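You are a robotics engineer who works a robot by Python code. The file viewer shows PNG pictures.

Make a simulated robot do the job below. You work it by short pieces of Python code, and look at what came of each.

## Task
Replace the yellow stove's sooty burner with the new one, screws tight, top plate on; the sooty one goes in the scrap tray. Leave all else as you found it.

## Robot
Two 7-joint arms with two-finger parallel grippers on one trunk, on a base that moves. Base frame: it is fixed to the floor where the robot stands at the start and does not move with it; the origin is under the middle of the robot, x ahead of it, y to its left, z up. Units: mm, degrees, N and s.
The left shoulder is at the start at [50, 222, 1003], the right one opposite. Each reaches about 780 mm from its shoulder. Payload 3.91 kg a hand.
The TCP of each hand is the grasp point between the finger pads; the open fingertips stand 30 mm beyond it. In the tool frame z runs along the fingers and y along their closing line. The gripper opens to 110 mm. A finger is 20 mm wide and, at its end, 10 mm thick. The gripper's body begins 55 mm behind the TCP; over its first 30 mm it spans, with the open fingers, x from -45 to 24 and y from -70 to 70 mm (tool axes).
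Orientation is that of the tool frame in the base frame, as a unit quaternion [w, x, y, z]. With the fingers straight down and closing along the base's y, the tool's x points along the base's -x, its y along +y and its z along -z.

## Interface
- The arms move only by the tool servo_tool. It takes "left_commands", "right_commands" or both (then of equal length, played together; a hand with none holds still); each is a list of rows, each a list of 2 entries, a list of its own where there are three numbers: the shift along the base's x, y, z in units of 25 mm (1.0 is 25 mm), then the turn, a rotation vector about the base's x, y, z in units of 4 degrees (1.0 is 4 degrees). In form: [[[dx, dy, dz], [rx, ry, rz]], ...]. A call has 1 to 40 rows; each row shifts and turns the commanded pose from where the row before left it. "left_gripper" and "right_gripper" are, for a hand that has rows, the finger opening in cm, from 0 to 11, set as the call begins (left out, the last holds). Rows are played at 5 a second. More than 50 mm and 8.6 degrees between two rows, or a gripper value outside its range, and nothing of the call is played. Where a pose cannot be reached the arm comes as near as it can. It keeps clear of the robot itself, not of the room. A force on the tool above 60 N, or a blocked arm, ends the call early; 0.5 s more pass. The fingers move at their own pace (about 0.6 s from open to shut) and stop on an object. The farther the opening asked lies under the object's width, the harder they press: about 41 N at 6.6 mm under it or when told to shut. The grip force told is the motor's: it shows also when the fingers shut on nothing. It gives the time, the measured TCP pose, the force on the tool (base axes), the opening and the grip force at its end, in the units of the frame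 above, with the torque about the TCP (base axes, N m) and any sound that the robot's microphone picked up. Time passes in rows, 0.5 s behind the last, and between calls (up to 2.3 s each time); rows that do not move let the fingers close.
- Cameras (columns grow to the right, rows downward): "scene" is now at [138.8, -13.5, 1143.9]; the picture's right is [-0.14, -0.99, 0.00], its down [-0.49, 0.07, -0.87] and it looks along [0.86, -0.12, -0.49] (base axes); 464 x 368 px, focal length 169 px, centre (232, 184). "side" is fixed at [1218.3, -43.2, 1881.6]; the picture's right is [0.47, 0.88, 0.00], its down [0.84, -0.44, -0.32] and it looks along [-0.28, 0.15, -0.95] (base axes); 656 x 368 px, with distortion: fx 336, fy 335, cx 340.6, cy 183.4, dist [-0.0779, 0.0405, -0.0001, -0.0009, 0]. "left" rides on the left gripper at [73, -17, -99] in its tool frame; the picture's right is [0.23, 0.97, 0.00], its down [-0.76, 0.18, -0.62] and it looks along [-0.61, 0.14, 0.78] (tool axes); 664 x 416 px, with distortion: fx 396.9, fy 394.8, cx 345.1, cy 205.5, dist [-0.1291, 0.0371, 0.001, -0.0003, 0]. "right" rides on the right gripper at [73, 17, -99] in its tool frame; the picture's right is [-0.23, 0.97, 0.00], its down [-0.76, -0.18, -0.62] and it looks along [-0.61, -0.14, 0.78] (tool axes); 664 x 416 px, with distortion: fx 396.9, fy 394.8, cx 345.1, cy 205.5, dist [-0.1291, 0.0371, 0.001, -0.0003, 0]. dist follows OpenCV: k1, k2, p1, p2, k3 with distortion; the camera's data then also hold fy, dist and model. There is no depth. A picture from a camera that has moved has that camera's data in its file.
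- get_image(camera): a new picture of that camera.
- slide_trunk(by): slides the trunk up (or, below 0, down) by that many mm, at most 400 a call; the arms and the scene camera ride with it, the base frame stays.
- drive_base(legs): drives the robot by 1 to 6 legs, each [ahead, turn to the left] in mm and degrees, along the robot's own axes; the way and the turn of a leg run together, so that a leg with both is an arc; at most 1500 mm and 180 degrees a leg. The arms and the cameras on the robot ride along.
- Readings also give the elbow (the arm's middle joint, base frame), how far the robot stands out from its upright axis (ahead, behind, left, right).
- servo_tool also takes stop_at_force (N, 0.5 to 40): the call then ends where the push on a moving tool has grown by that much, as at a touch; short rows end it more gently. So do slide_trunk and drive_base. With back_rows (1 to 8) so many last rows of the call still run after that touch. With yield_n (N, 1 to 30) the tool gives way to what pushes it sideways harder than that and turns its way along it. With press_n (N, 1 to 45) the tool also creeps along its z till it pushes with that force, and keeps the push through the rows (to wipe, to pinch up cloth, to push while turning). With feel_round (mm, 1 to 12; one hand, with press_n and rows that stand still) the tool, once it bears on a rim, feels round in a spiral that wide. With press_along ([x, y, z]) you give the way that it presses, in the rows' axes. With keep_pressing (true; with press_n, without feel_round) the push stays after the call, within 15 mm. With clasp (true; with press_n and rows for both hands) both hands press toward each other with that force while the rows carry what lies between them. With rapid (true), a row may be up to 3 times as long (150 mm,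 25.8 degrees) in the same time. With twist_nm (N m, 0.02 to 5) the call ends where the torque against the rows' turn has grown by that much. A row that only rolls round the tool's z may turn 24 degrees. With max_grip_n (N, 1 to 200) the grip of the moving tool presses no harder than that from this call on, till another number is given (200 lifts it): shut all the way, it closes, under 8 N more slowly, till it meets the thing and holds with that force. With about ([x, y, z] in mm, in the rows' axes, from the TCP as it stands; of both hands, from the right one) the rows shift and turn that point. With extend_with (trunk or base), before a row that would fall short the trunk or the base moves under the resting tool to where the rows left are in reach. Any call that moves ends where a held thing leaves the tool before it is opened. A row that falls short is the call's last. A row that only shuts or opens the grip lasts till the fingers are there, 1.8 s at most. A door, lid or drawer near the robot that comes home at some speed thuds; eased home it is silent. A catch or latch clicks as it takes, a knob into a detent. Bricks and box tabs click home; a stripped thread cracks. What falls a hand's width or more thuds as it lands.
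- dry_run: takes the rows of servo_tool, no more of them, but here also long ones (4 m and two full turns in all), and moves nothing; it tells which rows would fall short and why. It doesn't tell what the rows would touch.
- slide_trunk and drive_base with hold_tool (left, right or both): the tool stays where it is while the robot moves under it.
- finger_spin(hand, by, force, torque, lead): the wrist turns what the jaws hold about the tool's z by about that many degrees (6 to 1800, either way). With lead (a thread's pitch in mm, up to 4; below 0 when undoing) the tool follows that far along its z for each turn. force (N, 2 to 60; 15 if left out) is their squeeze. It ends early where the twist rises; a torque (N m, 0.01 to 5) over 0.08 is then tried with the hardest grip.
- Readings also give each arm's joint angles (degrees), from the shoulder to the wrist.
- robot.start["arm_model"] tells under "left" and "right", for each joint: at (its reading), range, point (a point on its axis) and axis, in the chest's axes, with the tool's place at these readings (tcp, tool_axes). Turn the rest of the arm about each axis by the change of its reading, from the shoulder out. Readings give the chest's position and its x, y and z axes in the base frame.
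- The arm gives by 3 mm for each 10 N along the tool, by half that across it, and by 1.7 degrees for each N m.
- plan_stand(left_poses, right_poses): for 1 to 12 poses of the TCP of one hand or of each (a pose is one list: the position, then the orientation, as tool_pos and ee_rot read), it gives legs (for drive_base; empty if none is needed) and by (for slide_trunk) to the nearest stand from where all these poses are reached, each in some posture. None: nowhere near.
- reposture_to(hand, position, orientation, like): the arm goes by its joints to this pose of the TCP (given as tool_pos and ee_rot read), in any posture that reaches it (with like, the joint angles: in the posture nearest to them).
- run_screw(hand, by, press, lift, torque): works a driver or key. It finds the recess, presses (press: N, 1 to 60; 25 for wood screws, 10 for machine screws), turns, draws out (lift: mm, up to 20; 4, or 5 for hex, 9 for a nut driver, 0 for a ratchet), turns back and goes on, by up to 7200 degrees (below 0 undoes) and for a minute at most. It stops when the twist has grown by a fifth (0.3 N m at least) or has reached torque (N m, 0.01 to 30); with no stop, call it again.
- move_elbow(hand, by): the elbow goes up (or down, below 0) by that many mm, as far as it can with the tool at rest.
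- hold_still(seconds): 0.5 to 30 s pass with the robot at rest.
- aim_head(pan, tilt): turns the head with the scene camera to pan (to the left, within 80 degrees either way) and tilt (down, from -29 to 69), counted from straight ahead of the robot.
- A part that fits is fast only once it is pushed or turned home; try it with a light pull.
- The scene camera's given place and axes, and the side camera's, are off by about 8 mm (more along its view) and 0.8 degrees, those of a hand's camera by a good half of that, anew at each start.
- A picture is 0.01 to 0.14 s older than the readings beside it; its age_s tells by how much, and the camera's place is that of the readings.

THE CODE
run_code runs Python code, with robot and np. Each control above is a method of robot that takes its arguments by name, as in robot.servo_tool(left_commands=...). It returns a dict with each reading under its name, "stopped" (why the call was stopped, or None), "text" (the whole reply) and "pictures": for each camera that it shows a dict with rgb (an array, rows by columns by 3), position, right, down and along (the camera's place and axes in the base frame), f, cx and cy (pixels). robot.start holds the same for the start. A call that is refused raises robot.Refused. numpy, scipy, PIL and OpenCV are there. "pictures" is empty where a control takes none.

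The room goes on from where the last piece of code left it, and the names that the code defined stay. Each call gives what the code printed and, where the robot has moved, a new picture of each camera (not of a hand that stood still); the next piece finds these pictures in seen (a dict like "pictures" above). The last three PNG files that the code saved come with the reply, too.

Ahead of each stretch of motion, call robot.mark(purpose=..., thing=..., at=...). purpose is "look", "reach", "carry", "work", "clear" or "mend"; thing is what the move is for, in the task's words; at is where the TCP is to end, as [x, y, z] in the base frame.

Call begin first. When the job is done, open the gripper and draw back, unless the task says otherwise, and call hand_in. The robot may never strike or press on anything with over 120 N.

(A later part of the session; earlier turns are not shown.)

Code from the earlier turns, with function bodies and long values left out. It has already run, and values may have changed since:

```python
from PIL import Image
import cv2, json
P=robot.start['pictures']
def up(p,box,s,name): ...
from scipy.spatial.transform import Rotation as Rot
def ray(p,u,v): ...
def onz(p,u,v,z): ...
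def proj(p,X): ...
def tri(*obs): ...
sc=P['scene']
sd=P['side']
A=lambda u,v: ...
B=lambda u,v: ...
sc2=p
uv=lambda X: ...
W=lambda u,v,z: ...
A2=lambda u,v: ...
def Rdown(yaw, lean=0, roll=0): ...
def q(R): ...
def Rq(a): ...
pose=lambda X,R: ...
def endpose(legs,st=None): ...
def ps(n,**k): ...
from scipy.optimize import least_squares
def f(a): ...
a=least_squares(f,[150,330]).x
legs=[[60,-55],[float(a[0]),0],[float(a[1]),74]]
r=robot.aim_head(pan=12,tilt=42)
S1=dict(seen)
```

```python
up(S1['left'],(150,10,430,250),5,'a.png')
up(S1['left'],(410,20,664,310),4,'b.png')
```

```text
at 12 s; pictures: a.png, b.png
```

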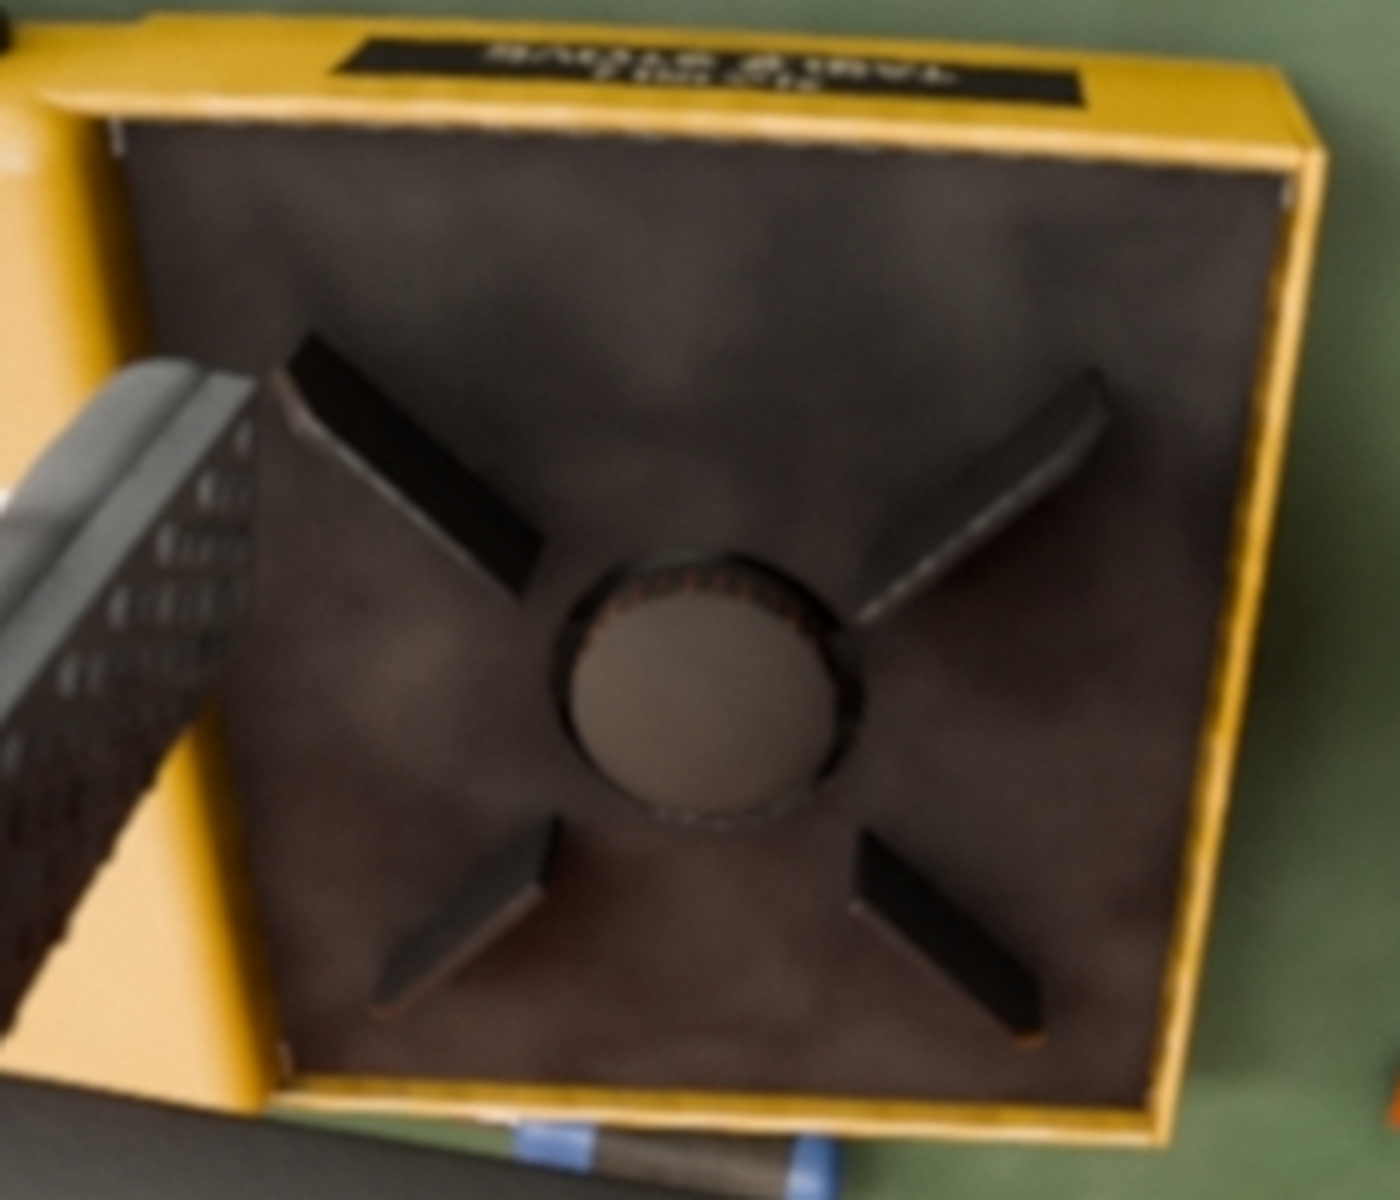

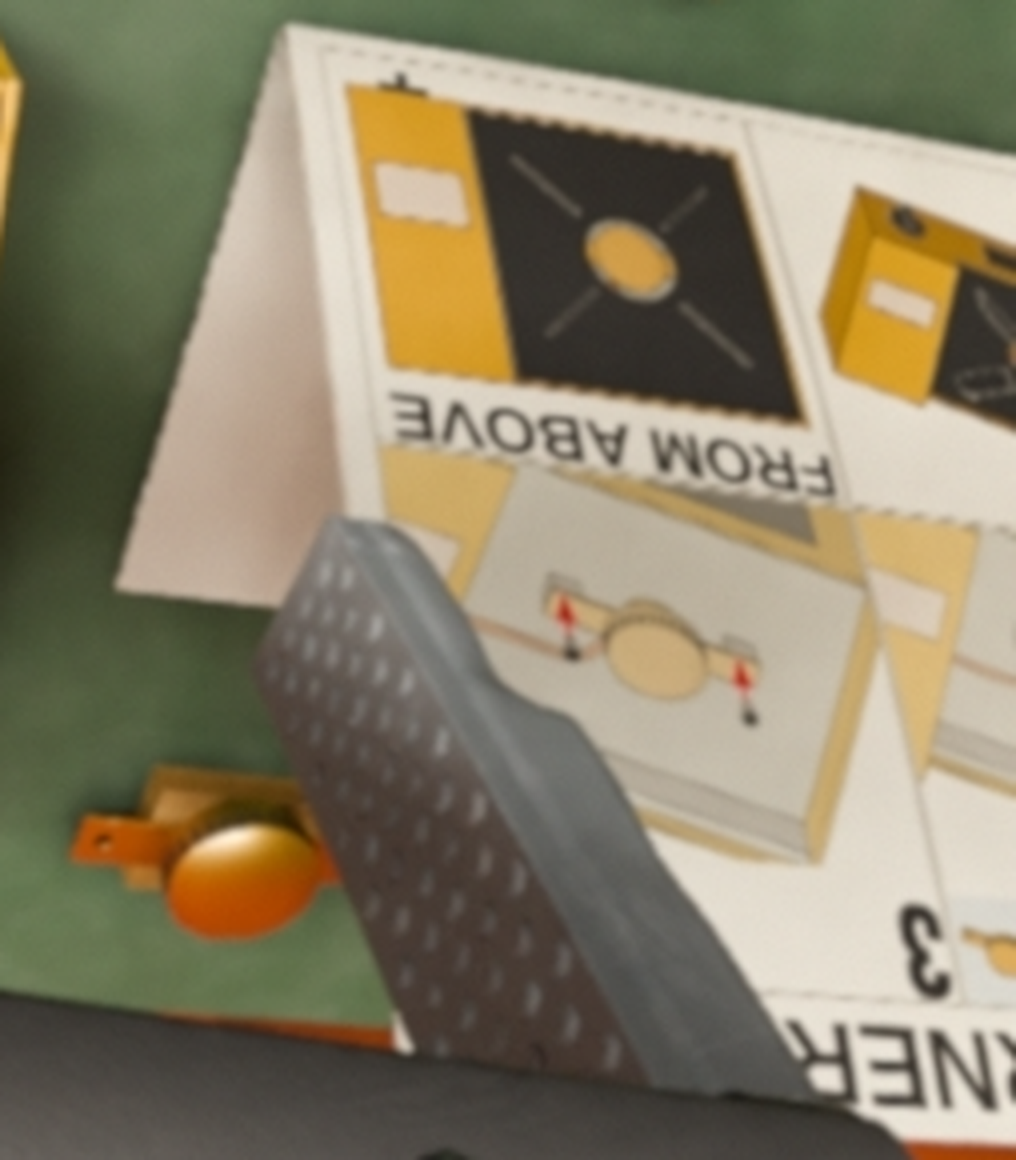

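```python
def avg(cam,n=4):
    ps_=[robot.get_image(camera=cam)['pictures'][cam] for i in range(n)]
    p=dict(ps_[-1]);p['rgb']=np.mean([a['rgb'].astype(float) for a in ps_],0).round().astype(np.uint8);p['cam']=cam;return p
def up(p,box,s,name,g=1.0):
    im=p['rgb']
    if g!=1: im=(255*(im/255.)**g).astype(np.uint8)
    im=Image.fromarray(im) 
    if box: im=im.crop(box)
    im=im.resize((int(im.width*s),int(im.height*s)),Image.BICUBIC); im.save(name)
S1={c:avg(c) for c in ('scene','left','right','side')}
up(S1['scene'],(100,145,320,260),6,'a.png',.7)
up(S1['side'],(240,80,440,275),6,'b.png',.8)
up(S1['right'],(120,0,664,300),2.5,'c.png',.8)
```

```text
at 12 s; pictures: a.png, b.png, c.png
```

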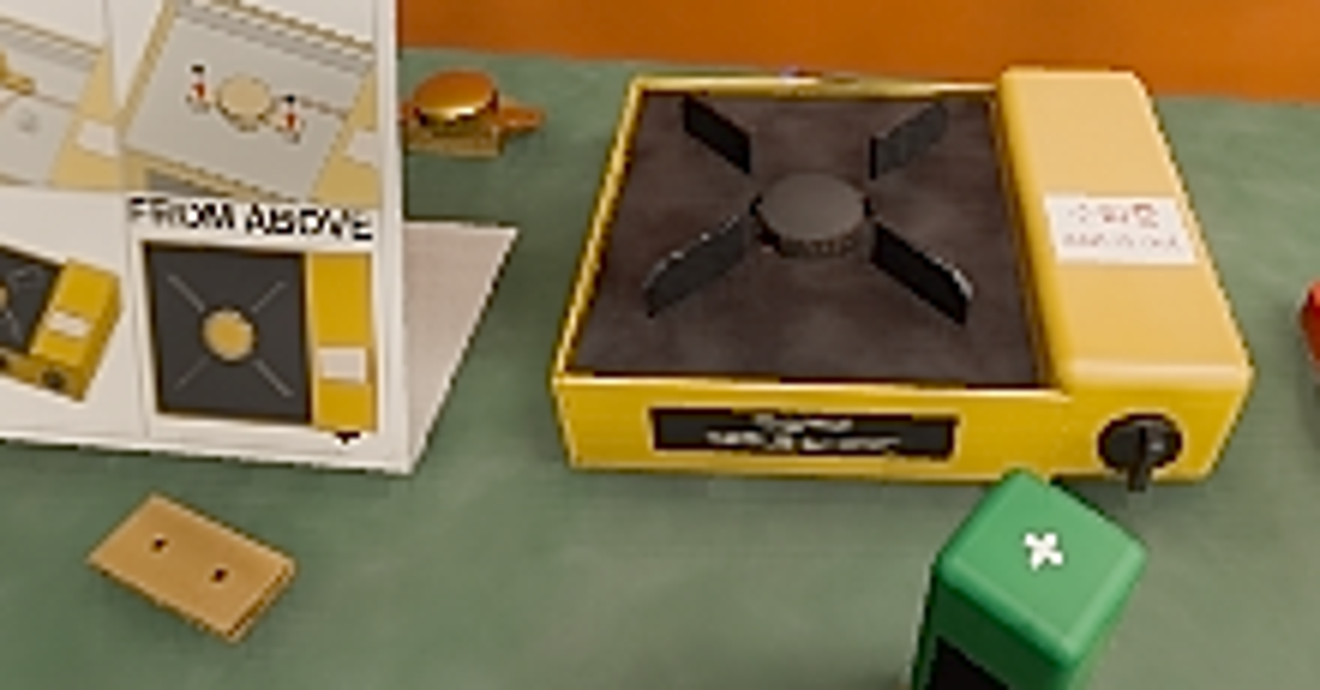

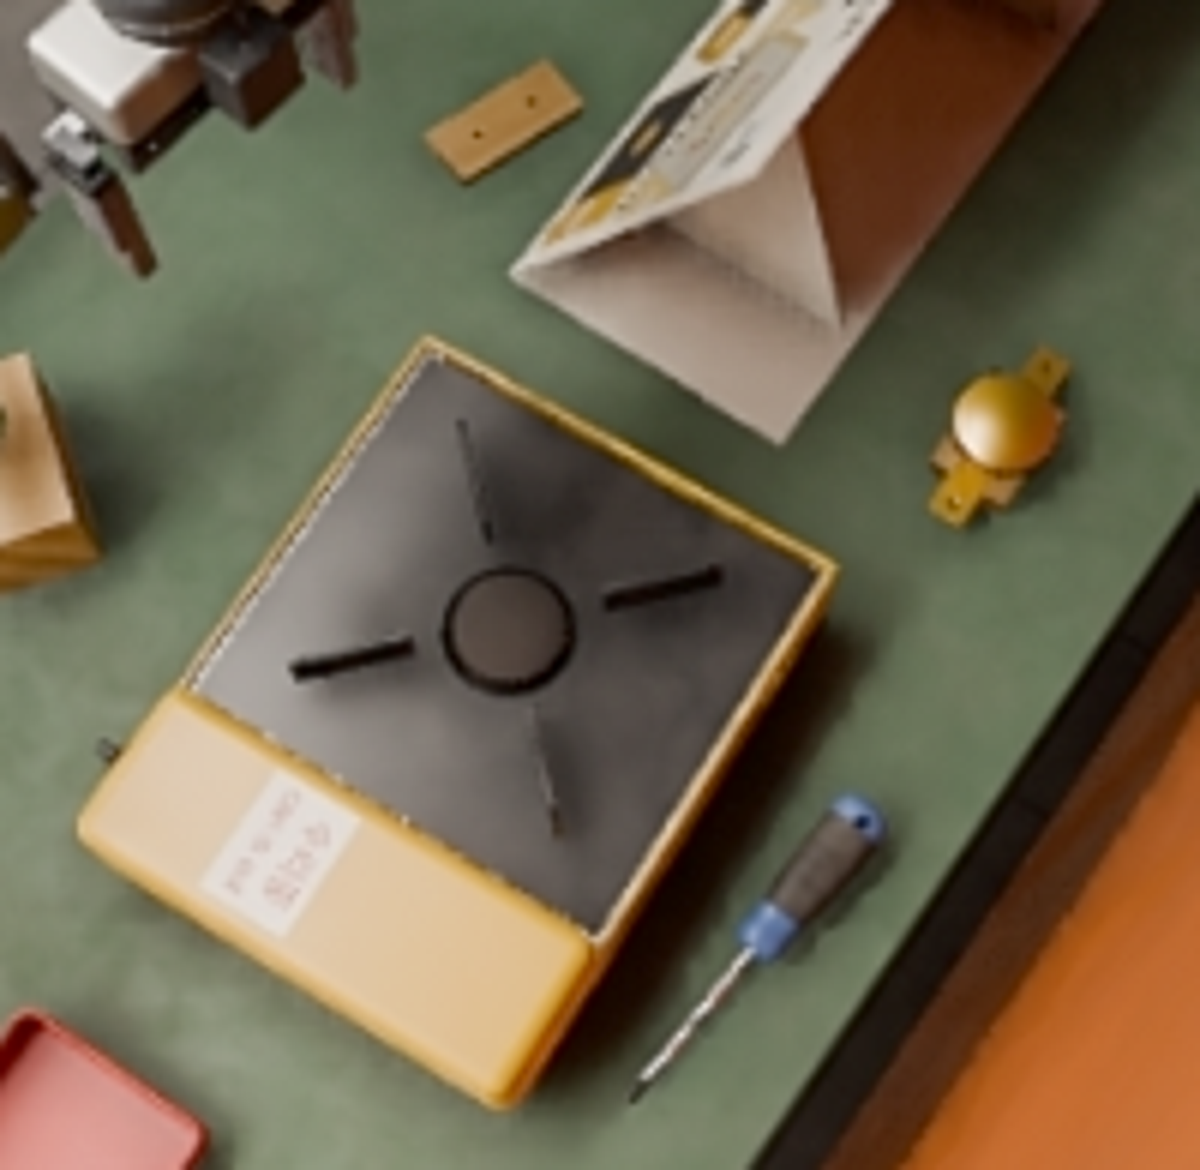

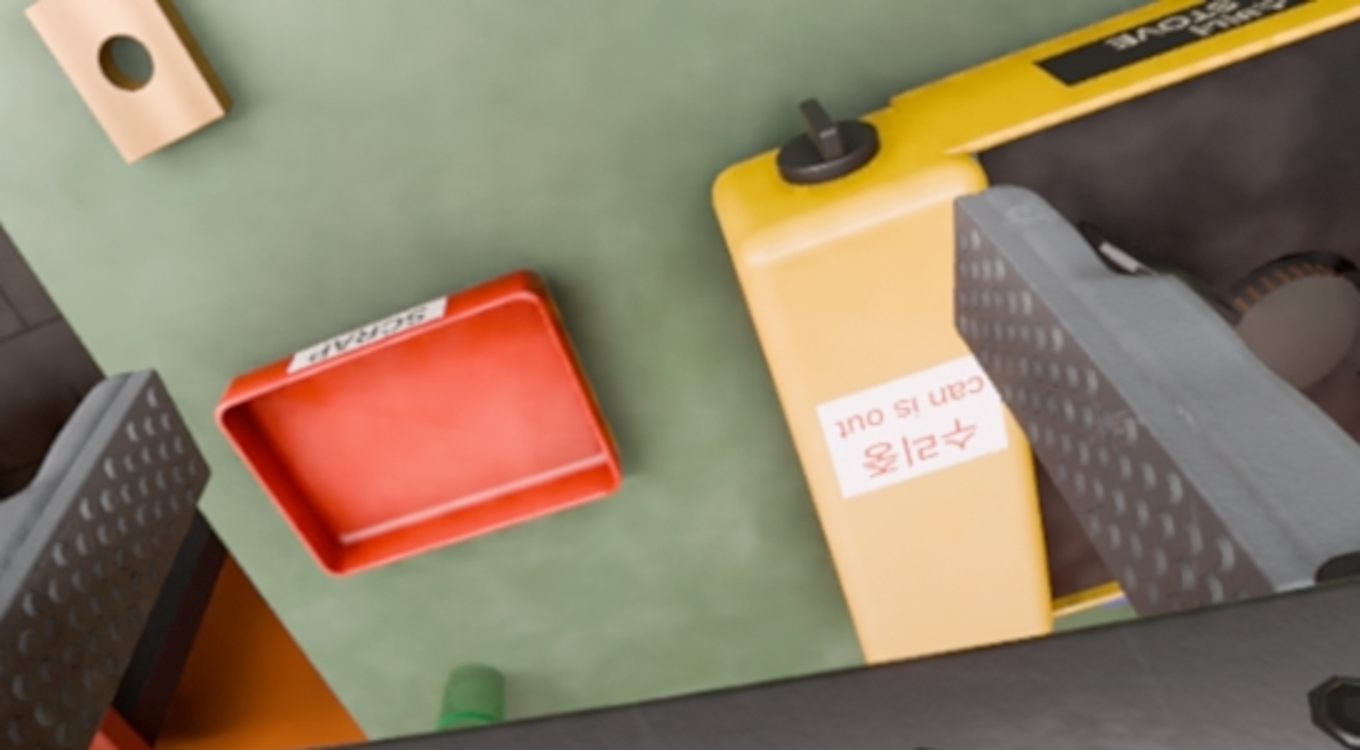

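```python
for k in P: P[k]['cam']=k
sc2['cam']='scene'
OBS=[]
def add(p,org,s,sig=0.6,**k):
    for n,(u,v) in k.items(): OBS.append((n,p,org[0]+u/s-.5,org[1]+v/s-.5,sig))
CAL={c:np.zeros(6) for c in ('scene','side','left','right')}
def cor(p,cal=None):
    c=(cal or CAL)[p['cam']]
    M=np.array([p['right'],p['down'],p['along']]).T
    M2=M@Rot.from_rotvec(np.radians(c[3:])).as_matrix()
    o={k:v for k,v in p.items()};o['position']=p['position']+M@c[:3];o['right'],o['down'],o['along']=M2.T
    return o
KNOWN={}
CONS=[]
LM={}
def BA(show=True):
    cnt={}
    for o in OBS: cnt.setdefault(o[0],[]).append(o)
    names=[n for n in cnt if len(cnt[n])>1 and n not in KNOWN]
    cams=list(CAL)
    x0=np.concatenate([CAL[c] for c in cams]+[tri(*[(cor(o[1]),o[2],o[3]) for o in cnt[n]])[0] for n in names])
    ob=[o for o in OBS if o[0] in names or o[0] in KNOWN]
    def res(x):
        cal={c:x[6*i:6*i+6] for i,c in enumerate(cams)}
        L={n:x[24+3*i:27+3*i] for i,n in enumerate(names)};L.update(KNOWN)
        cc={};r=[]
        for n,p,u,v,s in ob:
            if id(p) not in cc: cc[id(p)]=cor(p,cal)
            r+=list((proj(cc[id(p)],L[n])-[u,v])/s)
        for c in cams:
            k=1 if c in('scene','side') else .55
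            r+=list(cal[c]/(k*np.array([5,5,9,.55,.55,.55])))
        for f in CONS: r+=list(np.atleast_1d(f(L)))
        return np.array(r)
    s=least_squares(res,x0,loss='soft_l1',f_scale=2)
    for i,c in enumerate(cams): CAL[c]=s.x[6*i:6*i+6]
    C=np.sqrt(np.diag(np.linalg.inv(s.jac.T@s.jac)))
    for i,n in enumerate(names):
        LM[n]=s.x[24+3*i:27+3*i]
        if show is True or (show and n in show): print(n,LM[n],'uv',uv(LM[n])[:2],'+-',C[24+3*i:27+3*i])
    for i,c in enumerate(cams): print(c,[round(float(a),2) for a in CAL[c]],[round(float(a),2) for a in C[6*i:6*i+6]])
    r=res(s.x)
    for i,o in enumerate(ob):
        if np.linalg.norm(r[2*i:2*i+2])>2.2: print('  big',o[0],o[1]['cam'],o[1]['position'],r[2*i:2*i+2]*o[4])
add(S1['scene'],(100,145),6,.5,sFL=(553,381),sBL=(636,74),sFLb=(572,468),pF=(411,476),pB=(518,229),h1=(158,543),h2=(220,574),old=(810,204),new=(455,93),drv=(1042,550),lBL=(1043,194),lBR=(1171,198),lFL=(1058,263),lFR=(1199,267),nRt=(960,415),nLt=(648,406),nRb=(951,459),nLb=(655,451))
add(S1['side'],(240,80),6,.5,sFL=(425,334),sBL=(839,567),pF=(508,272),pB=(781,446),h1=(532,101),h2=(478,134),old=(510,626),new=(1004,421),e1=(1048,369),e2=(955,502),lBL=(361,824),lBR=(285,938),lFL=(277,772),lFR=(202,887),pT=(758,176),fFLo=(461,421),fFLi=(489,541))
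add(S1['side'],(80,0),5,.5,drv=(710,672))
add(S1['side'],(150,60),4,.5,hb=(145,769))
add(S1['scene'],(20,110),7,.6,pT=(1015,87))
add(S1['scene'],(0,0),1,1,hb=(400,276.5))
add(S1['left'],(150,10),5,.7,sFL=(1328,150),sBL=(1170,1146),sFLb=(1277,66),old=(703,703),nRt=(330,73),nRb=(369,38),nLt=(1088,108),nLb=(1079,71),fFLi=(862,620))
add(S1['left'],(410,20),4,.7,pF=(286,24),pB=(114,588),new=(243,881),e2=(103,840))
add(S1['right'],(120,0),2.5,.7,hb=(126,62),lFR=(817,406),lBR=(843,498),lBL=(1007,447),nRb=(1035,62),nRt=(1066,87))
add(P['left'],(0,0),1,1,h1=(401,241.5),h2=(365,239.5))
add(sc2,(290,150),10,.5,drv=(440,108))
add(sc,(0,90),4,.6,drv=(998,147),h1=(543,462),h2=(597,453),pF=(655,403),hb=(1168,281))
add(S1['scene'],(100,145),6,.7,fFLi=(745,211))
BA()
up(S1['left'],(150,70,230,150),10,'a.png',.7)
up(S1['left'],(460,135,540,215),10,'b.png',.7)
```

```text
sFL [738.8  97.8 876.8] uv [ 702.7 -248.3] +- [1.8 2.1 4. ]
sBL [965.1 230.  877.1] uv [ 964.3 -233.2] +- [2.2 2.5 4.2]
sFLb [739.5  97.8 805.5] uv [ 703.3 -248.6] +- [2.1 2.6 5.8]
pF [692.  170.8 801.9] uv [ 694.1 -162. ] +- [1.9 2.  3.9]
pB [865.5 258.6 800.8] uv [ 888.6 -162.6] +- [2.1 2.7 4.6]
h1 [595.8 237.  809.9] uv [638.5 -59.4] +- [1.9 1.9 3.6]
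h2 [601.6 196.6 810.5] uv [625.3 -97.9] +- [2.  1.9 3.6]
old [912.3  59.1 879.5] uv [ 839.7 -361.5] +- [2.2 2.2 4. ]
new [923.4 367.9 835.7] uv [989.8 -91.4] +- [2.1 3.1 4.6]
drv [ 685.7 -145.3 1025.7] uv [ 545.  -440.8] +- [2.3 2.1 3. ]
lBL [973.8 -53.  894.6] uv [ 843.5 -489.3] +- [2.4 2.3 3.8]
lBR [1009.  -113.6  894.3] uv [ 847.5 -559.3] +- [2.5 2.3 3.8]
lFL [929.7 -79.5 892.3] uv [ 792.3 -492.9] +- [2.4 2.3 4. ]
lFR [ 965.5 -138.7  893.9] uv [ 797.3 -561.9] +- [2.4 2.2 3.8]
nRt [836.9 -71.3 860.4] uv [ 713.4 -443.5] +- [2.2 2.1 4. ]
nLt [760.7  57.9 862.3] uv [ 704.1 -293.7] +- [2.1 2.2 5.1]
nRb [836.1 -71.2 829.3] uv [ 712.6 -443. ] +- [2.2 2.2 4.3]
nLb [762.4  59.1 822.8] uv [ 706.1 -293.4] +- [2.2 2.4 5.6]
e2 [948.  323.1 817.5] uv [ 991.3 -142.5] +- [2.3 3.  4.9]
pT [ 829.4  242.5 1063.5] uv [ 849.1 -160.5] +- [2.1 2.5 3.7]
fFLi [868.3  73.6 893.3] uv [ 807.  -328.6] +- [2.2 2.1 4.3]
hb [ 885.7 -427.8  814.7] uv [ 595.  -783.2] +- [2.7 3.3 4.5]
scene [-2.52, 7.94, -11.74, -0.67, 0.3, -0.07] [2.74, 2.99, 2.68, 0.24, 0.21, 0.19]
side [-0.8, 2.37, -2.71, -0.63, 0.06, 0.48] [4.25, 4.28, 4.7, 0.24, 0.21, 0.2]
left [-1.76, 1.64, -9.2, 0.06, 0.04, 0.09] [2.14, 2.23, 3.13, 0.24, 0.23, 0.2]
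right [-0.57, 2.02, 7.97, -0.25, -0.1, 0.19] [2.28, 2.31, 3.28, 0.29, 0.26, 0.22]
  big fFLi scene [ 551.6 -159.2 1253.7] [0.2 1.8]
at 12 s; pictures: a.png, b.png
```

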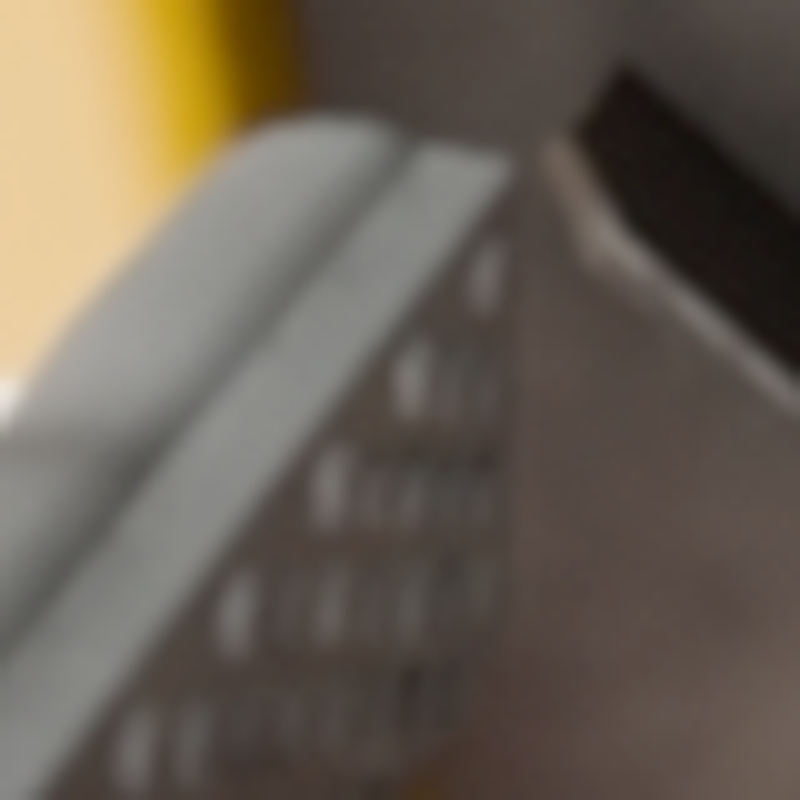

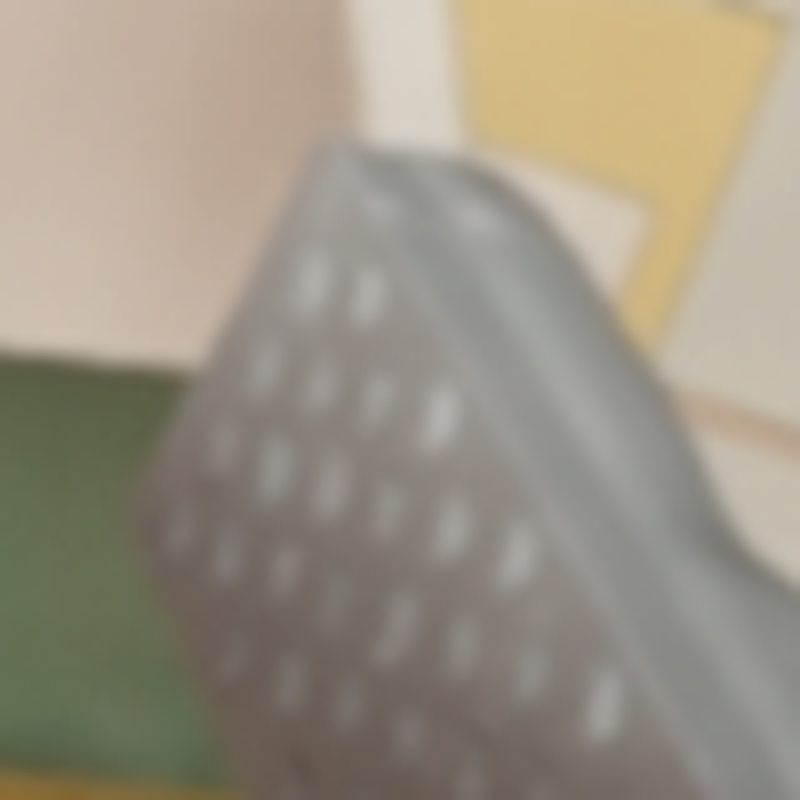

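```python
last=r
def toolpic(p,rd,h):
    R=Rq(rd[h+'_ee_rot']).as_matrix();t=np.array(rd[h+'_tool_pos'])
    o=dict(p);o['position']=R.T@(p['position']-t)
    for k in('right','down','along'): o[k]=R.T@p[k]
    return o
np.set_printoptions(precision=3)
for h in('left','right'):
  for pp,rd in((P[h],robot.start),(S1[h],last)):
    o=toolpic(pp,rd,h);print(h,o['position'],o['right'],o['down'],o['along'])
np.set_printoptions(precision=1)
TP={}
for h,s in(('left',1),('right',-1)):
    o=dict(S1[h]);pos=np.array([73,-17*s,-99.]);al=np.array([-.6065,.1412*s,.7825]);al/=np.linalg.norm(al);ri=np.cross([0,0,-1],al);ri/=np.linalg.norm(ri)
    o.update(position=pos,along=al,right=ri,down=np.cross(al,ri));TP[h]=o
    print(ri,[proj(o,[x,y,30]) for x in(10,-10) for y in(-55,55)])
up(S1['right'],(150,135,230,215),10,'a.png',.7)
up(S1['right'],(470,65,550,145),10,'b.png',.7)
up(P['left'],(150,70,230,150),10,'c.png',.7)
```

```text
left [ 72.895 -16.6   -97.354] [ 0.23   0.973 -0.   ] [-0.76   0.179 -0.625] [-0.608  0.144  0.781]
left [ 72.434 -18.154 -98.4  ] [0.227 0.974 0.   ] [-0.762  0.178 -0.623] [-0.607  0.142  0.782]
right [ 73.202  15.9   -98.947] [-0.228  0.974 -0.001] [-0.763 -0.179 -0.621] [-0.605 -0.141  0.784]
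right [ 73.431  17.329 -98.542] [-0.226  0.974  0.003] [-0.761 -0.175 -0.624] [-0.608 -0.143  0.781]
[0.2 1.  0. ] [array([197.2,  93.6]), array([490.6, 154.9]), array([196.5, 142.5]), array([469.6, 195.2])]
[-0.2  1.   0. ] [array([199.5, 154.9]), array([492.9,  93.6]), array([220.5, 195.2]), array([493.6, 142.5])]
at 12 s; pictures: a.png, b.png, c.png
```

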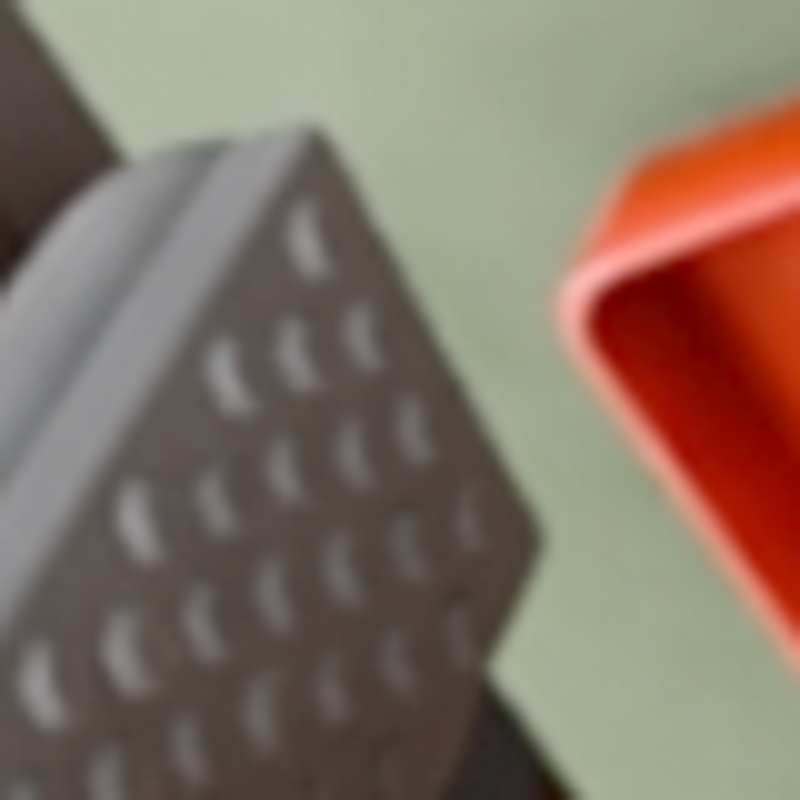

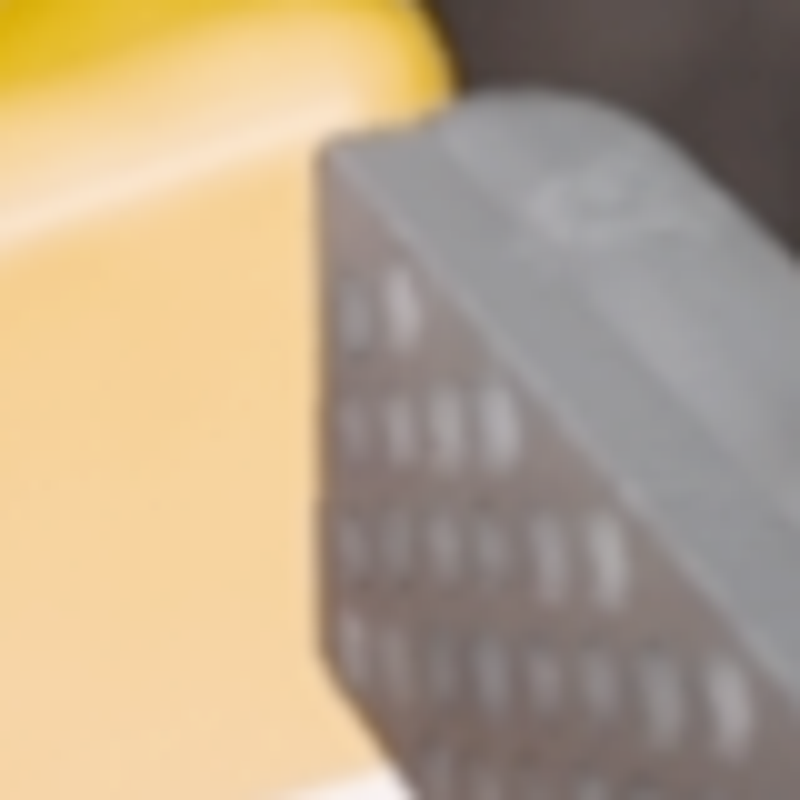

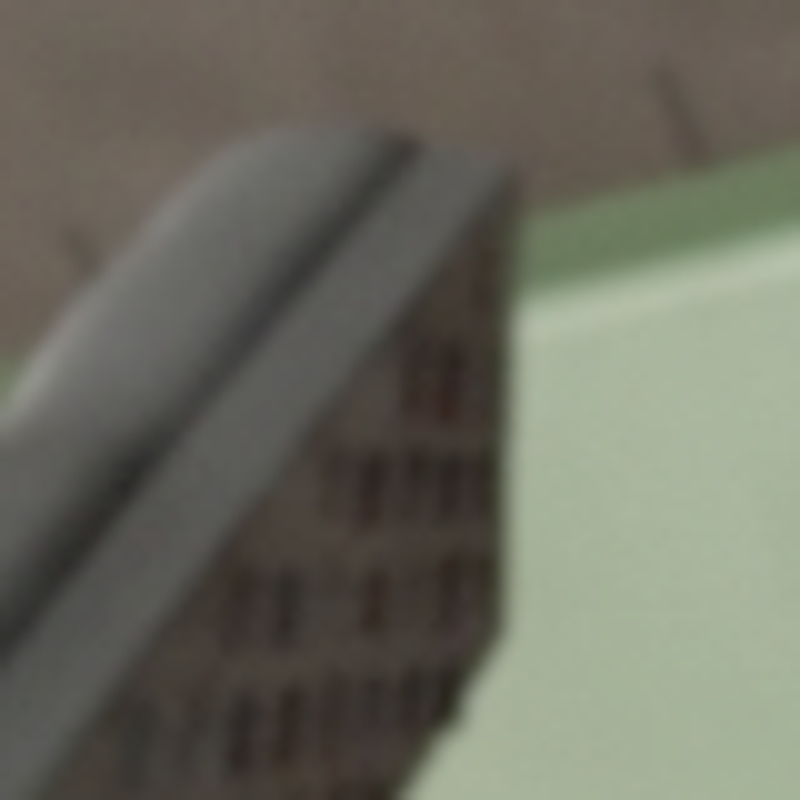

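```python
KNOWN.update(tA=np.array([10,-55,30.]),tB=np.array([10,55,30.]),tC=np.array([-10,-55,30.]),tD=np.array([-10,55,30.]))
add(TP['left'],(150,70),10,1.0,tA=(520,157),tC=(505,640))
add(TP['left'],(460,135),10,1.0,tB=(326,136),tD=(124,522))
add(TP['right'],(150,135),10,1.0,tA=(319,122),tC=(548,542))
add(TP['right'],(470,65),10,1.0,tB=(313,138),tD=(316,655))
CONS.append(lambda L:[(L['sFL'][2]-L['sBL'][2])/.5,(L['pF'][2]-L['pB'][2])/1,(L['h1'][2]-L['h2'][2])/.2,(L['lBL'][2]-L['lFR'][2])/.2,(L['lBR'][2]-L['lFL'][2])/.2,(L['lBR'][2]-L['lFR'][2])/.2,(L['nRt'][2]-L['nLt'][2])/.3,(L['nRb'][2]-L['nLb'][2])/.3])
BA()
pl=cor(S1['left'])
LL=lambda u,v,z:onz(pl,150+u/5-.5,10+v/5-.5,z)
for z in (868,872,895,900):
    print(z,'FL in/out top',LL(862,620,z),LL(1075,452,z),'FL bottom',LL(868,560,z),LL(1098,368,z),'FR top',LL(520,600,z),LL(300,422,z),'FRb',LL(547,540,z),LL(312,330,z))
```

```text
sFL [741.8 100.6 873.8] uv [ 706.6 -247.1] +- [1.1 1.2 2.2]
sBL [966.  232.4 873.8] uv [ 966.2 -231.5] +- [1.8 1.9 2.2]
sFLb [742.4 101.2 800.9] uv [ 707.4 -246.9] +- [1.5 1.9 4.7]
pF [694.6 173.1 798.8] uv [ 697.5 -161.1] +- [1.4 1.5 2.4]
pB [866.7 260.3 798.6] uv [ 890.4 -161.6] +- [1.6 1.9 2.4]
h1 [597.7 238.2 807.4] uv [640.7 -59.1] +- [1.5 1.3 1.8]
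h2 [603.7 198.3 807.4] uv [627.9 -97.4] +- [1.5 1.2 1.8]
old [914.   62.4 876.6] uv [ 842.7 -359.4] +- [1.7 1.3 2.5]
new [924.4 370.1 831.7] uv [991.7 -89.9] +- [1.8 2.6 3. ]
drv [ 688.9 -142.4 1023.9] uv [ 549.1 -439.7] +- [1.7 1.3 1.6]
lBL [976.2 -49.8 891.6] uv [ 847.2 -487.5] +- [1.6 1.5 1.9]
lBR [1011.4 -110.2  891.6] uv [ 851.1 -557.4] +- [1.8 1.3 1.9]
lFL [931.4 -76.4 891.6] uv [ 795.2 -490.9] +- [1.9 1.5 1.9]
lFR [ 967.7 -135.6  891.6] uv [ 800.7 -560.1] +- [1.6 1.2 1.9]
nRt [840.2 -67.5 856.1] uv [ 718.  -441.5] +- [1.3 1.1 2.1]
nLt [764.4  61.8 856.1] uv [ 709.2 -291.9] +- [1.2 1.3 2.1]
nRb [839.6 -67.3 823.9] uv [ 717.5 -441.1] +- [1.5 1.2 2.5]
nLb [764.3  61.4 823.9] uv [ 708.9 -292.3] +- [1.4 1.4 2.5]
e2 [949.  325.6 813.2] uv [ 993.4 -140.8] +- [1.9 2.6 3.4]
pT [ 830.8  244.5 1060.4] uv [ 851.2 -159.3] +- [1.8 2.1 2.3]
fFLi [870.1  76.6 891.2] uv [ 810.  -326.8] +- [1.7 1.3 3.3]
hb [ 888.7 -423.6  812.8] uv [ 599.5 -780.9] +- [1.7 2.1 3.3]
scene [-2.67, 6.34, -6.41, -0.83, 0.16, -0.22] [2.0, 2.22, 1.63, 0.22, 0.18, 0.16]
side [1.49, 2.31, 2.16, -0.69, 0.1, 0.37] [4.11, 4.08, 3.64, 0.22, 0.21, 0.18]
left [-1.73, 4.22, -1.0, 0.36, 0.23, 0.03] [0.65, 0.62, 0.55, 0.21, 0.2, 0.15]
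right [2.23, 0.48, 12.38, -0.56, -0.06, 0.14] [0.68, 0.67, 0.48, 0.26, 0.23, 0.15]
  big fFLi scene [ 551.6 -159.2 1253.7] [0.2 1.7]
868 FL in/out top [880.5  82.5 868. ] [821.7  98.5 868. ] FL bottom [867.3  75.8 868. ] [804.   91.7 868. ] FR top [917.9  16.5 868. ] [905.4 -41.8 868. ] FRb [901.5  15.  868. ] [885.2 -47.7 868. ]
872 FL in/out top [878.6  81.5 872. ] [820.4  97.4 872. ] FL bottom [865.5  74.9 872. ] [802.9  90.6 872. ] FR top [915.6  16.2 872. ] [903.2 -41.5 872. ] FRb [899.4  14.7 872. ] [883.3 -47.3 872. ]
895 FL in/out top [867.8  75.9 895. ] [813.   90.9 895. ] FL bottom [855.5  69.7 895. ] [796.5  84.5 895. ] FR top [902.6  14.5 895. ] [890.9 -39.8 895. ] FRb [887.3  13.1 895. ] [872.2 -45.3 895. ]
900 FL in/out top [865.4  74.7 900. ] [811.4  89.5 900. ] FL bottom [853.3  68.6 900. ] [795.1  83.2 900. ] FR top [899.8  14.1 900. ] [888.3 -39.4 900. ] FRb [884.7  12.7 900. ] [869.8 -44.8 900. ]
at 12 s; pictures: none, as the robot has not moved
```

```python
from scipy.spatial.transform import Slerp
from scipy.ndimage import gaussian_filter1d
def cur(h): return np.array(last[h+'_tool_pos'],float),Rq(last[h+'_ee_rot'])
def plan(h,wps,step=35,rstep=6,n=None,blend=15,start=None):
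    p0,R0=start or cur(h)
    Ps=[p0];Rs=[R0]
    for w in wps:
        Ps.append(np.array(w[0],float));Rs.append(w[1] if w[1] is not None else Rs[-1])
    d=[max(np.linalg.norm(Ps[i+1]-Ps[i]),np.degrees((Rs[i+1]*Rs[i].inv()).magnitude())*step/rstep,1e-3) for i in range(len(wps))]
    s=np.r_[0,np.cumsum(d)];N=1000;ss=np.linspace(0,s[-1],N)
    X=np.array([np.interp(ss,s,np.array(Ps)[:,k]) for k in range(3)]).T
    if len(wps)>1 and blend:
        Xe=np.r_[2*X[0]-X[:0:-1],X,2*X[-1]-X[-2::-1]];X=gaussian_filter1d(Xe,blend/s[-1]*N,axis=0)[N-1:2*N-1]
    if n is None: n=max(2,int(np.ceil(s[-1]/step))+2)
    w=np.minimum(1,np.minimum(np.arange(1,n+1),np.arange(n,0,-1))/3.);t=np.r_[0,np.cumsum(w)]/w.sum()*s[-1];t[-1]=s[-1]
    Xs=np.array([np.interp(t,ss,X[:,k]) for k in range(3)]).T;RR=Slerp(s,Rot.concatenate(Rs))(np.clip(t,0,s[-1]))
    return [[[float(a) for a in (Xs[i+1]-Xs[i])/25],[float(a) for a in np.degrees((RR[i+1]*RR[i].inv()).as_rotvec())/4]] for i in range(n)]
def ori(R):
    M=R.as_matrix();return 'yaw %.1f z-axis(deg) %.1f %.1f'%(np.degrees(np.arctan2(M[1,1],M[0,1]))-90,np.degrees(np.arcsin(M[0,2])),np.degrees(np.arcsin(M[1,2])))
STD={'stopped','text','pictures','time_s','trunk travel left (down, up)','robot x, y, heading','stands out','chest position','chest axes','head pan, tilt'}|{h+'_'+k for h in('left','right') for k in('tool_pos','ee_rot','ft_force','torque','gripper_width','grip_force','joint angles','elbow')}
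def rep(r,hs=('left','right')):
    global last;last=r
    print('t',r['time_s'],'stopped',r['stopped'],'chest',r['chest position'],{k:v for k,v in r.items() if k not in STD})
    for h in hs: print(' ',h,r[h+'_tool_pos'],ori(Rq(r[h+'_ee_rot'])),'F',r[h+'_ft_force'],'T',r[h+'_torque'],'w',r[h+'_gripper_width'],r[h+'_grip_force'],'q',r[h+'_joint angles'],'elb',r[h+'_elbow'])
    return r
def go(h,wps,grip=None,step=35,rstep=6,blend=15,hold=0,n=None,**k):
    rows=plan(h,wps,step,rstep,n,blend)+[[[0,0,0],[0,0,0]]]*hold
    if grip is not None: k[h+'_gripper']=grip
    return rep(robot.servo_tool(**{h+'_commands':rows},**k),(h,))
def grip(h,w,n=1,**k): return rep(robot.servo_tool(**{h+'_commands':[[[0,0,0],[0,0,0]]]*n,h+'_gripper':w},**k),(h,))
def dry(h,wps,**k):
    r=robot.dry_run(**{h+'_commands':plan(h,wps,n=40,**k)});print(r['text'])
AM=robot.start['arm_model']
def fk(h,qq):
    m=AM[h];R=np.eye(3);t=np.zeros(3);pts=[]
    for i in range(7):
        a=np.array(m['axis'][i]);p=np.array(m['point'][i]);pts.append(R@p+t)
        Ri=Rot.from_rotvec(a/np.linalg.norm(a)*np.radians(qq[i]-m['at'][i])).as_matrix()
        t=t+R@(p-Ri@p);R=R@Ri
    return R@np.array(m['tcp'])+t,R@np.array(m['tool_axes']).T,np.array(pts)
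def ik(h,X,R,q0=None,chest=None,w=.02):
    c,Cm=chest or (np.array(last['chest position']),np.array(last['chest axes']).T)
    q0=np.array(q0 if q0 is not None else last[h+'_joint angles'],float);lo,hi=np.array(AM[h]['range']).T
    Xc=Cm.T@(np.array(X)-c);Rc=Cm.T@R.as_matrix()
    def f(qq):
        p,M,_=fk(h,qq);return np.r_[p-Xc,5*np.degrees(Rot.from_matrix(M@Rc.T).as_rotvec()),w*(qq-q0)]
    s=least_squares(f,np.clip(q0,lo+.1,hi-.1),bounds=(lo,hi));pts=fk(h,s.x)[2]@Cm.T+c
    return s.x,np.linalg.norm(s.fun[:6]),pts
ps1=cor(S1['scene'])
print('edge',uv(onz(ps1,230,352,799)),uv(onz(ps1,20,319,799)),'rest corners',[uv(onz(ps1,100+a/6-.5,145+b/6-.5,807)) for a,b in((88,561),(153,493),(295,563),(232,642))])
FIN=np.array([857.9,79.6,896.]);RF=Rdown(-14.6)
PARK=W(514,150,835);RP=Rdown(-18)
for X,R in((FIN,RF),(W(700,-290,1085),RF),(W(600,-100,1060),RF),(PARK+[0,0,100],RP),(PARK,RP)): print(ik('left',X,R)[:2])
dry('left',[(FIN+[0,0,60],RF),(FIN,RF),(FIN+[0,0,60],RF),(W(720,-310,1085),RF),(W(600,-100,1060),RF),(PARK+[0,0,100],RP),(PARK,RP)])
```

```text
edge [ 429.4 -386.9  799. ] [435.4  59.8 799. ] rest corners [array([628.3, -30.6, 807. ]), array([667.2, -40.4, 807. ]), array([ 637.2, -129.6,  807. ]), array([ 597. , -119.2,  807. ])]
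(array([  85.4,   30.7,  -92. ,   84.9,  -93.6,   85.4, -160.8]), np.float64(0.008303752913670952))
(array([  99.8,   40.5,  -74.3,  107.1,  -75.8,  108.6, -145.2]), np.float64(0.004919772922323717))
(array([ 104.6,   87. ,  -76.7,  131.8,  -70. ,  109.8, -166.8]), np.float64(0.013331165276046596))
(array([ -20.7,  147. ,  -68.9,  110.6, -164. ,  -33. , -124.3]), np.float64(3.2917163011123463))
(array([ -29.4,  132. ,  -60.1,  107.2, -162.1,  -19.5, -125.9]), np.float64(0.037126343541423724))
left hand would fall short: row 28, 29, 30, 31, 32, 33, 34, 35, 36, 37, 38, 39 (row 28: joint 7 at its end (1 is at the shoulder); short by 29.0 mm and 0.0 degrees; another posture of the arm reaches the last pose; with extend_with the robot looks for a place from which the rows are in reach)
at 12 s; pictures: scene, side
```

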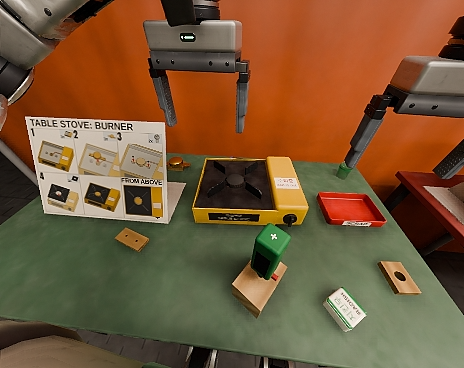

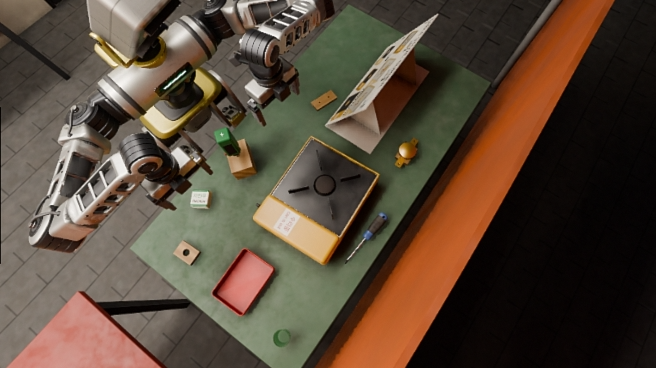

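```python
print(LL(520,600,891),LL(300,422,891),LL(547,540,862.5),LL(312,330,862.5))
FIN=np.array([901.5,4.5,896.]);RF=Rdown(75.4)
PARK=W(514,70,835);RP=Rdown(72)
qq=None
for X,R in((FIN,RF),(W(740,-370,1085),RF),(W(560,-120,1085),RF),(PARK+[0,0,100],RP),(PARK,RP)):
    qq,e,pts=ik('left',X,R,qq);print(qq,e,uv(pts[3]))
dry('left',[(FIN+[0,0,60],RF),(FIN,RF),(FIN+[0,0,60],RF),(W(740,-370,1085),RF),(W(600,-250,1085),RF),(W(560,-50,1040),RF),(PARK+[0,0,100],RP),(PARK,RP)])
```

```text
[904.9  14.8 891. ] [893.1 -40.1 891. ] [904.4  15.4 862.5] [887.9 -48.1 862.5]
[ 85.2  15.2 -91.6  72.4 -93.5  85.9 -67.8] 0.006357261685926438 [ 660.6 -156.3 1107.9]
[103.4  24.4 -81.2  89.7 -77.5 104.2 -57.4] 0.003990570681823704 [ 645.3 -107.6 1200.3]
[110.6  86.1 -72.9 137.5 -59.5 113.2 -67.1] 0.010511947376563332 [ 432.1  107.8 1152.1]
[  98.   128.3  -95.4  127.9  -93.4   93.8 -128.8] 0.012483889534049154 [ 226.    80.9 1107.3]
[  97.8  125.9 -117.   123.6 -105.6   75.6 -127.8] 0.004400554939085501 [ 236.1   85.5 1102. ]
every row is in reach
at 12 s; pictures: scene, side
```

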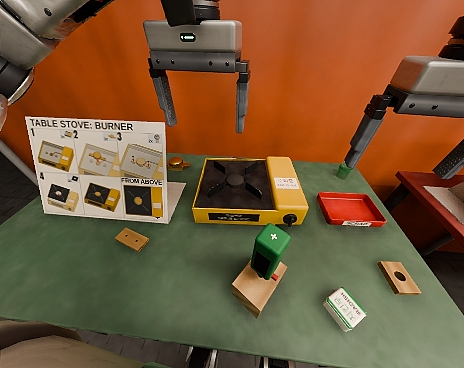

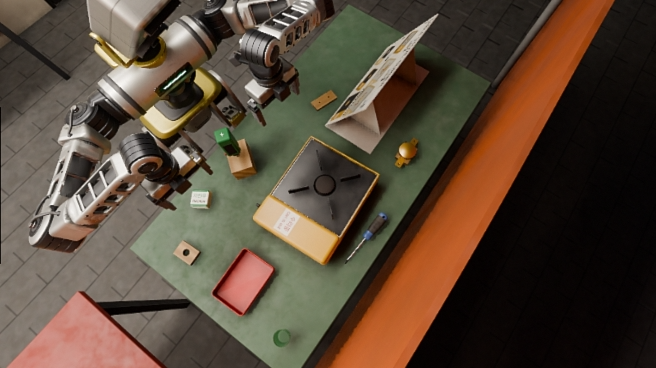

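```python
robot.mark(purpose="reach",thing="top plate",at=list(map(float,FIN)))
go('left',[(FIN+[0,0,110],RF),(FIN+[0,0,50],RF)],grip=3.5)
L2=avg('left',3)
def show(p,pts,name,box=None,s=2,g=1.0,raw=False):
    c=p if raw else cor(p);im=p['rgb']
    if g!=1: im=(255*(im/255.)**g).astype(np.uint8)
    box=box or (0,0,im.shape[1],im.shape[0])
    im=Image.fromarray(im).crop(box);im=np.array(im.resize((int(im.width*s),int(im.height*s)),Image.BICUBIC))
    for X in pts:
        u,v=(proj(c,X)+.5-box[:2])*s;cv2.drawMarker(im,(int(u),int(v)),(0,255,255),cv2.MARKER_CROSS,12,1)
    Image.fromarray(im).save(name)
show(L2,[[904.9,14.8,891],[891,-40,891],LM['old'],LM['sBL'],LM['sFL']],'a.png',g=.7)
```

```text
t 14.6 stopped None chest [438.7, -222.4, 1132.3] {"left joints allow a turn about the tool's z of": [100.0, -250.0]}
  left [899.6, 3.2, 943.2] yaw 75.5 z-axis(deg) -0.2 0.1 F [0.0, 0.2, -0.8] T [0.01, 0.02, 0.0] w 35.0 0.0 q [97.5, 14.4, -102.2, 72.8, -79.8, 82.6, -68.1] elb [658.5, 157.6, 1166.2]
at 15 s; pictures: scene, left, side, a.png
```

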